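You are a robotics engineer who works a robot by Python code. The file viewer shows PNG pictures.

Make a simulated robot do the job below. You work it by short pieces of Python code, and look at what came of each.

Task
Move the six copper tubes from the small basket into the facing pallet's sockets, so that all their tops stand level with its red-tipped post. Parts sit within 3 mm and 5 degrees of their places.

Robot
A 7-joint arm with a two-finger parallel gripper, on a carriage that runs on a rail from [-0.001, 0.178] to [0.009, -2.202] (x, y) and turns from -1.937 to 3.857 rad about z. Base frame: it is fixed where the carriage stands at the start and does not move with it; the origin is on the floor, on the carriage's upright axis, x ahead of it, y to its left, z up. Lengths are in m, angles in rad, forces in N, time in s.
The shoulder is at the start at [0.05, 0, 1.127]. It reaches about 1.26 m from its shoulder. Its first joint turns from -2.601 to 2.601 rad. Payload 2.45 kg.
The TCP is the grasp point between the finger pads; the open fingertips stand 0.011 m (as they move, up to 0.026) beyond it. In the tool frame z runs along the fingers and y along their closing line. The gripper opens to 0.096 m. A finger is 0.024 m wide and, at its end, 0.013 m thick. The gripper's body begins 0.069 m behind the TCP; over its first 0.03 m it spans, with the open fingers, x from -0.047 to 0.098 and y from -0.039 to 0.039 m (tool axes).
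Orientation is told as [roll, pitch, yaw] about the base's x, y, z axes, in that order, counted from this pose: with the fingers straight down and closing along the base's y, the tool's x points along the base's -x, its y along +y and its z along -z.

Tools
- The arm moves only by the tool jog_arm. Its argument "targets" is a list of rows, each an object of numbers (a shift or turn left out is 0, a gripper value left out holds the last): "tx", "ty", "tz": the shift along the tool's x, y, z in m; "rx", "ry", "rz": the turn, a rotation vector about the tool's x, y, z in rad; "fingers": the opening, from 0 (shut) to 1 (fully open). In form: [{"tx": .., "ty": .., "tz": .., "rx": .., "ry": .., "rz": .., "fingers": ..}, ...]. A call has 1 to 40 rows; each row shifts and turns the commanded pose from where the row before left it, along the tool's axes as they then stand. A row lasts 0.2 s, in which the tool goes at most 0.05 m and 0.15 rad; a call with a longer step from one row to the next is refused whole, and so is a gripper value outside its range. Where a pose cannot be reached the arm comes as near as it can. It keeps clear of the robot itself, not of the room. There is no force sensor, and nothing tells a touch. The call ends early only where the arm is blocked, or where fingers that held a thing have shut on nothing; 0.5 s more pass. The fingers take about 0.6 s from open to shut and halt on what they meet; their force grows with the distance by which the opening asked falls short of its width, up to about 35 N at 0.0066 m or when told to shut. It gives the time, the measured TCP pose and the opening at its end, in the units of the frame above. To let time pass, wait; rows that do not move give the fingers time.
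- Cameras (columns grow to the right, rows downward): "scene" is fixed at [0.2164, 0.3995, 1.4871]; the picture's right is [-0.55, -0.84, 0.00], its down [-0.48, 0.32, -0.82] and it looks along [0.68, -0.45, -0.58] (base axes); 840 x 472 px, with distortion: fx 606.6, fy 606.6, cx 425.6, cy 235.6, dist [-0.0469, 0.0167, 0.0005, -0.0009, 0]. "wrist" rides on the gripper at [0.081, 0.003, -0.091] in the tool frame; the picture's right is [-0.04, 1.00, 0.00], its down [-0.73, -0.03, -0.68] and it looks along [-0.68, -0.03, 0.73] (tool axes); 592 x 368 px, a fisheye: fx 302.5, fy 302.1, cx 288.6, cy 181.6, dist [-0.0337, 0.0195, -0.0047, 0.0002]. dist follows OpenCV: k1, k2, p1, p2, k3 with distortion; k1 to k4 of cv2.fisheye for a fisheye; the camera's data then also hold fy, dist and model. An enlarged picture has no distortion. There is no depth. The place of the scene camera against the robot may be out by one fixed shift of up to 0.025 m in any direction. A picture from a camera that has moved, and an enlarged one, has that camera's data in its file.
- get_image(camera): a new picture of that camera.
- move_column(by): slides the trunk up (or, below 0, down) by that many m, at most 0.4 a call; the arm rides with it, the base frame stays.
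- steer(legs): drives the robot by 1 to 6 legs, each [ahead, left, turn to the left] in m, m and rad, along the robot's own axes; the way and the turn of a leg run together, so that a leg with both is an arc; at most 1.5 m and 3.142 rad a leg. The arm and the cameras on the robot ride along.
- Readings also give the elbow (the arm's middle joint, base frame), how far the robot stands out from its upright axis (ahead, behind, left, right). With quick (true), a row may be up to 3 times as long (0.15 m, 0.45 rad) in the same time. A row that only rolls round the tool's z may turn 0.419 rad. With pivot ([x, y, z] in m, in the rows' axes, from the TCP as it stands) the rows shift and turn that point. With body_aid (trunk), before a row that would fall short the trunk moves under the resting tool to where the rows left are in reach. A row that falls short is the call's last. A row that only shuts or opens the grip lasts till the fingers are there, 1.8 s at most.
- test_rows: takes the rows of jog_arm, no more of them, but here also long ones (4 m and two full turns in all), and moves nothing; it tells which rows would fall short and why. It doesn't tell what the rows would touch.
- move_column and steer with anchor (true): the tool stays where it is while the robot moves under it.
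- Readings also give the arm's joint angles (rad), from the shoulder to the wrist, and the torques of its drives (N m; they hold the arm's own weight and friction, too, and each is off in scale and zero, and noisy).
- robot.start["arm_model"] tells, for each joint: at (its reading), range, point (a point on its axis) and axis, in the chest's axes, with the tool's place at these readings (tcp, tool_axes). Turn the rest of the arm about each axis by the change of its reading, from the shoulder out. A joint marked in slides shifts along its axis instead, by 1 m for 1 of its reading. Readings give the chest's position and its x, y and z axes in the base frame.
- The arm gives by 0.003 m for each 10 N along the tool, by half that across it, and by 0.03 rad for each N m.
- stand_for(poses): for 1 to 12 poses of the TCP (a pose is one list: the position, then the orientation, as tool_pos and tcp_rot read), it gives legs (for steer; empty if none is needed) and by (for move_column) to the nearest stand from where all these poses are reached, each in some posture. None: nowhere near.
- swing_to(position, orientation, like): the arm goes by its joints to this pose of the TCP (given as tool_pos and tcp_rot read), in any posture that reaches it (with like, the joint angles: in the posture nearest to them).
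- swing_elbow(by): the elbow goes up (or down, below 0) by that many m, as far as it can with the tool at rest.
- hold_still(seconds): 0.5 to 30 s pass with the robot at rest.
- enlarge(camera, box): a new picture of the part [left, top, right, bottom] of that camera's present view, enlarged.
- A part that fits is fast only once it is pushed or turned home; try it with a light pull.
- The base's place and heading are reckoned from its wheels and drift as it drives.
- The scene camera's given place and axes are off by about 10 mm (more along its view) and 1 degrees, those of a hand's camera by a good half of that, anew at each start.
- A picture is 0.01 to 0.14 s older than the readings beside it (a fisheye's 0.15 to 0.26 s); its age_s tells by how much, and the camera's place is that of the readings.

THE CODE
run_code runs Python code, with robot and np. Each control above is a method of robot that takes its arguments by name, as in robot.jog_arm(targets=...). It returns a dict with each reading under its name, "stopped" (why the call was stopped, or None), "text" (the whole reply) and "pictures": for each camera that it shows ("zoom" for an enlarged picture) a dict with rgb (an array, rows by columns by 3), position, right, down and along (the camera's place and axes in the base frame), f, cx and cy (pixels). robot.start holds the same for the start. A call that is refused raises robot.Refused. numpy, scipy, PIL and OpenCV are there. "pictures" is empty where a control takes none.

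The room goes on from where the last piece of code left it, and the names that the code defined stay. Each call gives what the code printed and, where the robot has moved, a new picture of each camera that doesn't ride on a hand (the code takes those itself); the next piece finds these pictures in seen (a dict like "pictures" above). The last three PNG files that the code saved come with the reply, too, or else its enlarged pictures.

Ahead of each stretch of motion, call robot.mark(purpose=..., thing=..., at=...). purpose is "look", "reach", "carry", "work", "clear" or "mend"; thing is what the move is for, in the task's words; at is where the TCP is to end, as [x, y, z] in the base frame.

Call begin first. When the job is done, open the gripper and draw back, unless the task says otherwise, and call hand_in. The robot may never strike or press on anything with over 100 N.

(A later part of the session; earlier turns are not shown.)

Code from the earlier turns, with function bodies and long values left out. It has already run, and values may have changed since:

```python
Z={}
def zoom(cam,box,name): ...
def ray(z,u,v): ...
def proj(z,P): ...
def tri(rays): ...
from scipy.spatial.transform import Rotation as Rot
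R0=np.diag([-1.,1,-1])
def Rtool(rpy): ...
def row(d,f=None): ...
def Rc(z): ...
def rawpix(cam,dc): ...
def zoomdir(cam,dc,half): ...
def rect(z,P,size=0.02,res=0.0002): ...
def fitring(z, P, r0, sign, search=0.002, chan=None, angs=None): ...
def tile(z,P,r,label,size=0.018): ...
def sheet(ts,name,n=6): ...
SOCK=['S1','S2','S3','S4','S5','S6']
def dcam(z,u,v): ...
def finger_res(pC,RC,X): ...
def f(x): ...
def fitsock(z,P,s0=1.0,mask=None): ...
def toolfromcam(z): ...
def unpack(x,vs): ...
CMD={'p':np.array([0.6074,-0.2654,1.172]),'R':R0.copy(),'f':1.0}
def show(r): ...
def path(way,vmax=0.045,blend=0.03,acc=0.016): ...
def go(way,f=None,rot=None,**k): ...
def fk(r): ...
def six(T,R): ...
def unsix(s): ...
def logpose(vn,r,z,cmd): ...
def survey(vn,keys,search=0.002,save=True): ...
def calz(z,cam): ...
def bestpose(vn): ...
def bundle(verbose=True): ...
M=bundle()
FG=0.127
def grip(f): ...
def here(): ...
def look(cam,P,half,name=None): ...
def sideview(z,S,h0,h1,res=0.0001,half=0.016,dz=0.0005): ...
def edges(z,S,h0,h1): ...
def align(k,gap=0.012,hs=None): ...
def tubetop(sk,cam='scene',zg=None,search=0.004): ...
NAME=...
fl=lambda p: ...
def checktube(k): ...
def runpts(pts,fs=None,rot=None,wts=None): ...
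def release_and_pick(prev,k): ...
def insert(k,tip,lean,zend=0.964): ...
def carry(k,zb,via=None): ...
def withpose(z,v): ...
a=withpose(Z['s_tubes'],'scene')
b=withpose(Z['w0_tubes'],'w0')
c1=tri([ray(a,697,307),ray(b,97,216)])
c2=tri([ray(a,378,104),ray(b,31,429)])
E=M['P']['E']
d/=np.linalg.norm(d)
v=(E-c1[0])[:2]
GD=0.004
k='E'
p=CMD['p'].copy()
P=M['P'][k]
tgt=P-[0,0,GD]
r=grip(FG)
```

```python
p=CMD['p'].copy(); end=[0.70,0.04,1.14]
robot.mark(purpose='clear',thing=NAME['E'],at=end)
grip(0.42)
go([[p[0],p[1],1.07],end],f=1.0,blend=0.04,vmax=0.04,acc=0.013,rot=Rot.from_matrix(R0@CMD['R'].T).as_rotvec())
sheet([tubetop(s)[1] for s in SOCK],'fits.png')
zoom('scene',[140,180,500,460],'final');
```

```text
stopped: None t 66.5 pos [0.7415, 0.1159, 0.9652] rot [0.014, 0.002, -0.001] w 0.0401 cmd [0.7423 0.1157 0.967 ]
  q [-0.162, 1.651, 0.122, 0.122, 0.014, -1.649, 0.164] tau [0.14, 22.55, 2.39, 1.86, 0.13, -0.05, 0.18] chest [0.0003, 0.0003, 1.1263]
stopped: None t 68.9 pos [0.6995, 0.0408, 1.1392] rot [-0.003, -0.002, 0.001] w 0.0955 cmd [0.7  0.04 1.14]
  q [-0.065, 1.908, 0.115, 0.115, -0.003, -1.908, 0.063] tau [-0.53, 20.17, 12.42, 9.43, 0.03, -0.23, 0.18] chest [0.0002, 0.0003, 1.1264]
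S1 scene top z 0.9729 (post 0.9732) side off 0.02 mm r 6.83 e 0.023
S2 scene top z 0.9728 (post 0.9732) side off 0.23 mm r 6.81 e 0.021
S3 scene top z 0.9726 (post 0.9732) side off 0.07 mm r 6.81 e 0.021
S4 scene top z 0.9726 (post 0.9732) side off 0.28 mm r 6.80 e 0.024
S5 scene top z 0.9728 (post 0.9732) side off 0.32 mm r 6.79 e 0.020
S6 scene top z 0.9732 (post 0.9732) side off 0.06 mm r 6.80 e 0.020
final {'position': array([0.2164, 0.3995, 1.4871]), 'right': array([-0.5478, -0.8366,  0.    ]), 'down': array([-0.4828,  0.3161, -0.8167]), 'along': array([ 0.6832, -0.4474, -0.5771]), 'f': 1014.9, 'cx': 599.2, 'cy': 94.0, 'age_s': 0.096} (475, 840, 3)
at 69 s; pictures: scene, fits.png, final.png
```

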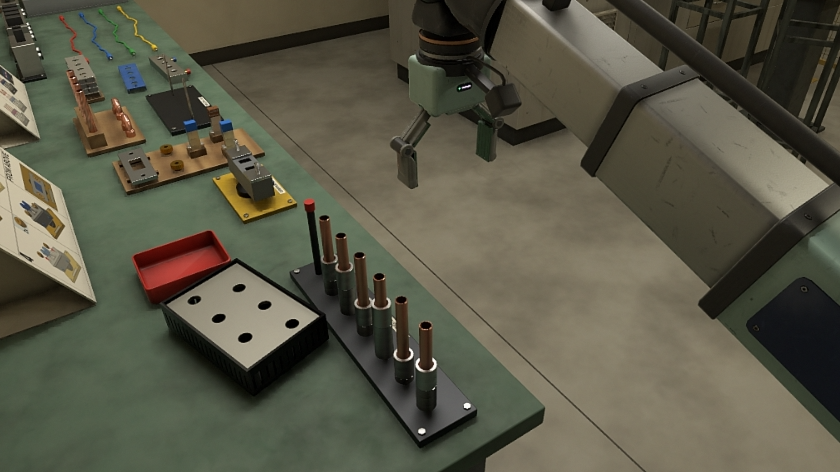

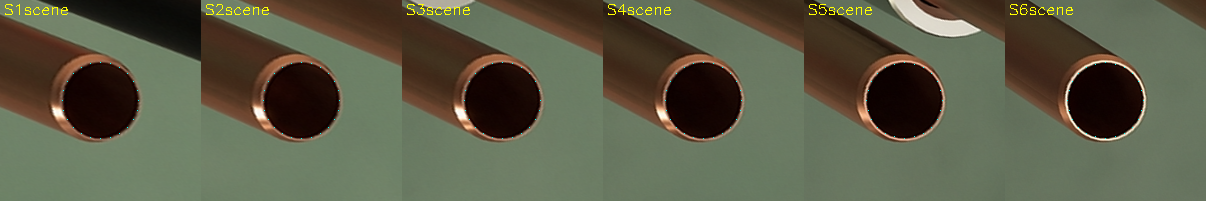

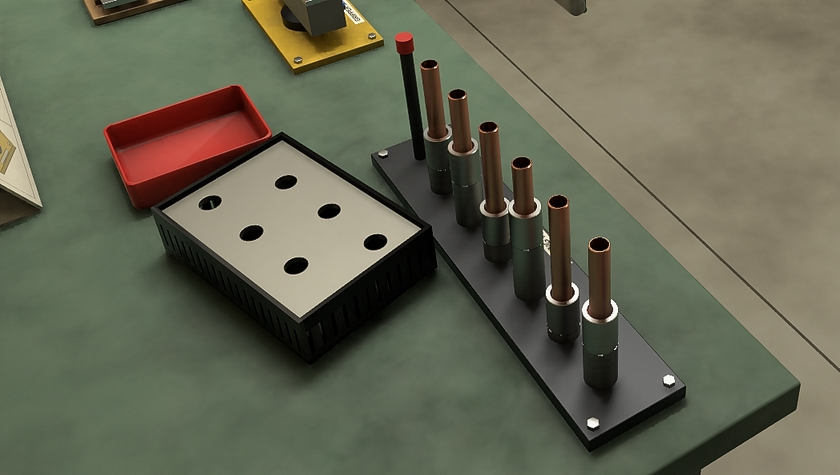

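Request:
hand_in()

```text
Handed in.
```

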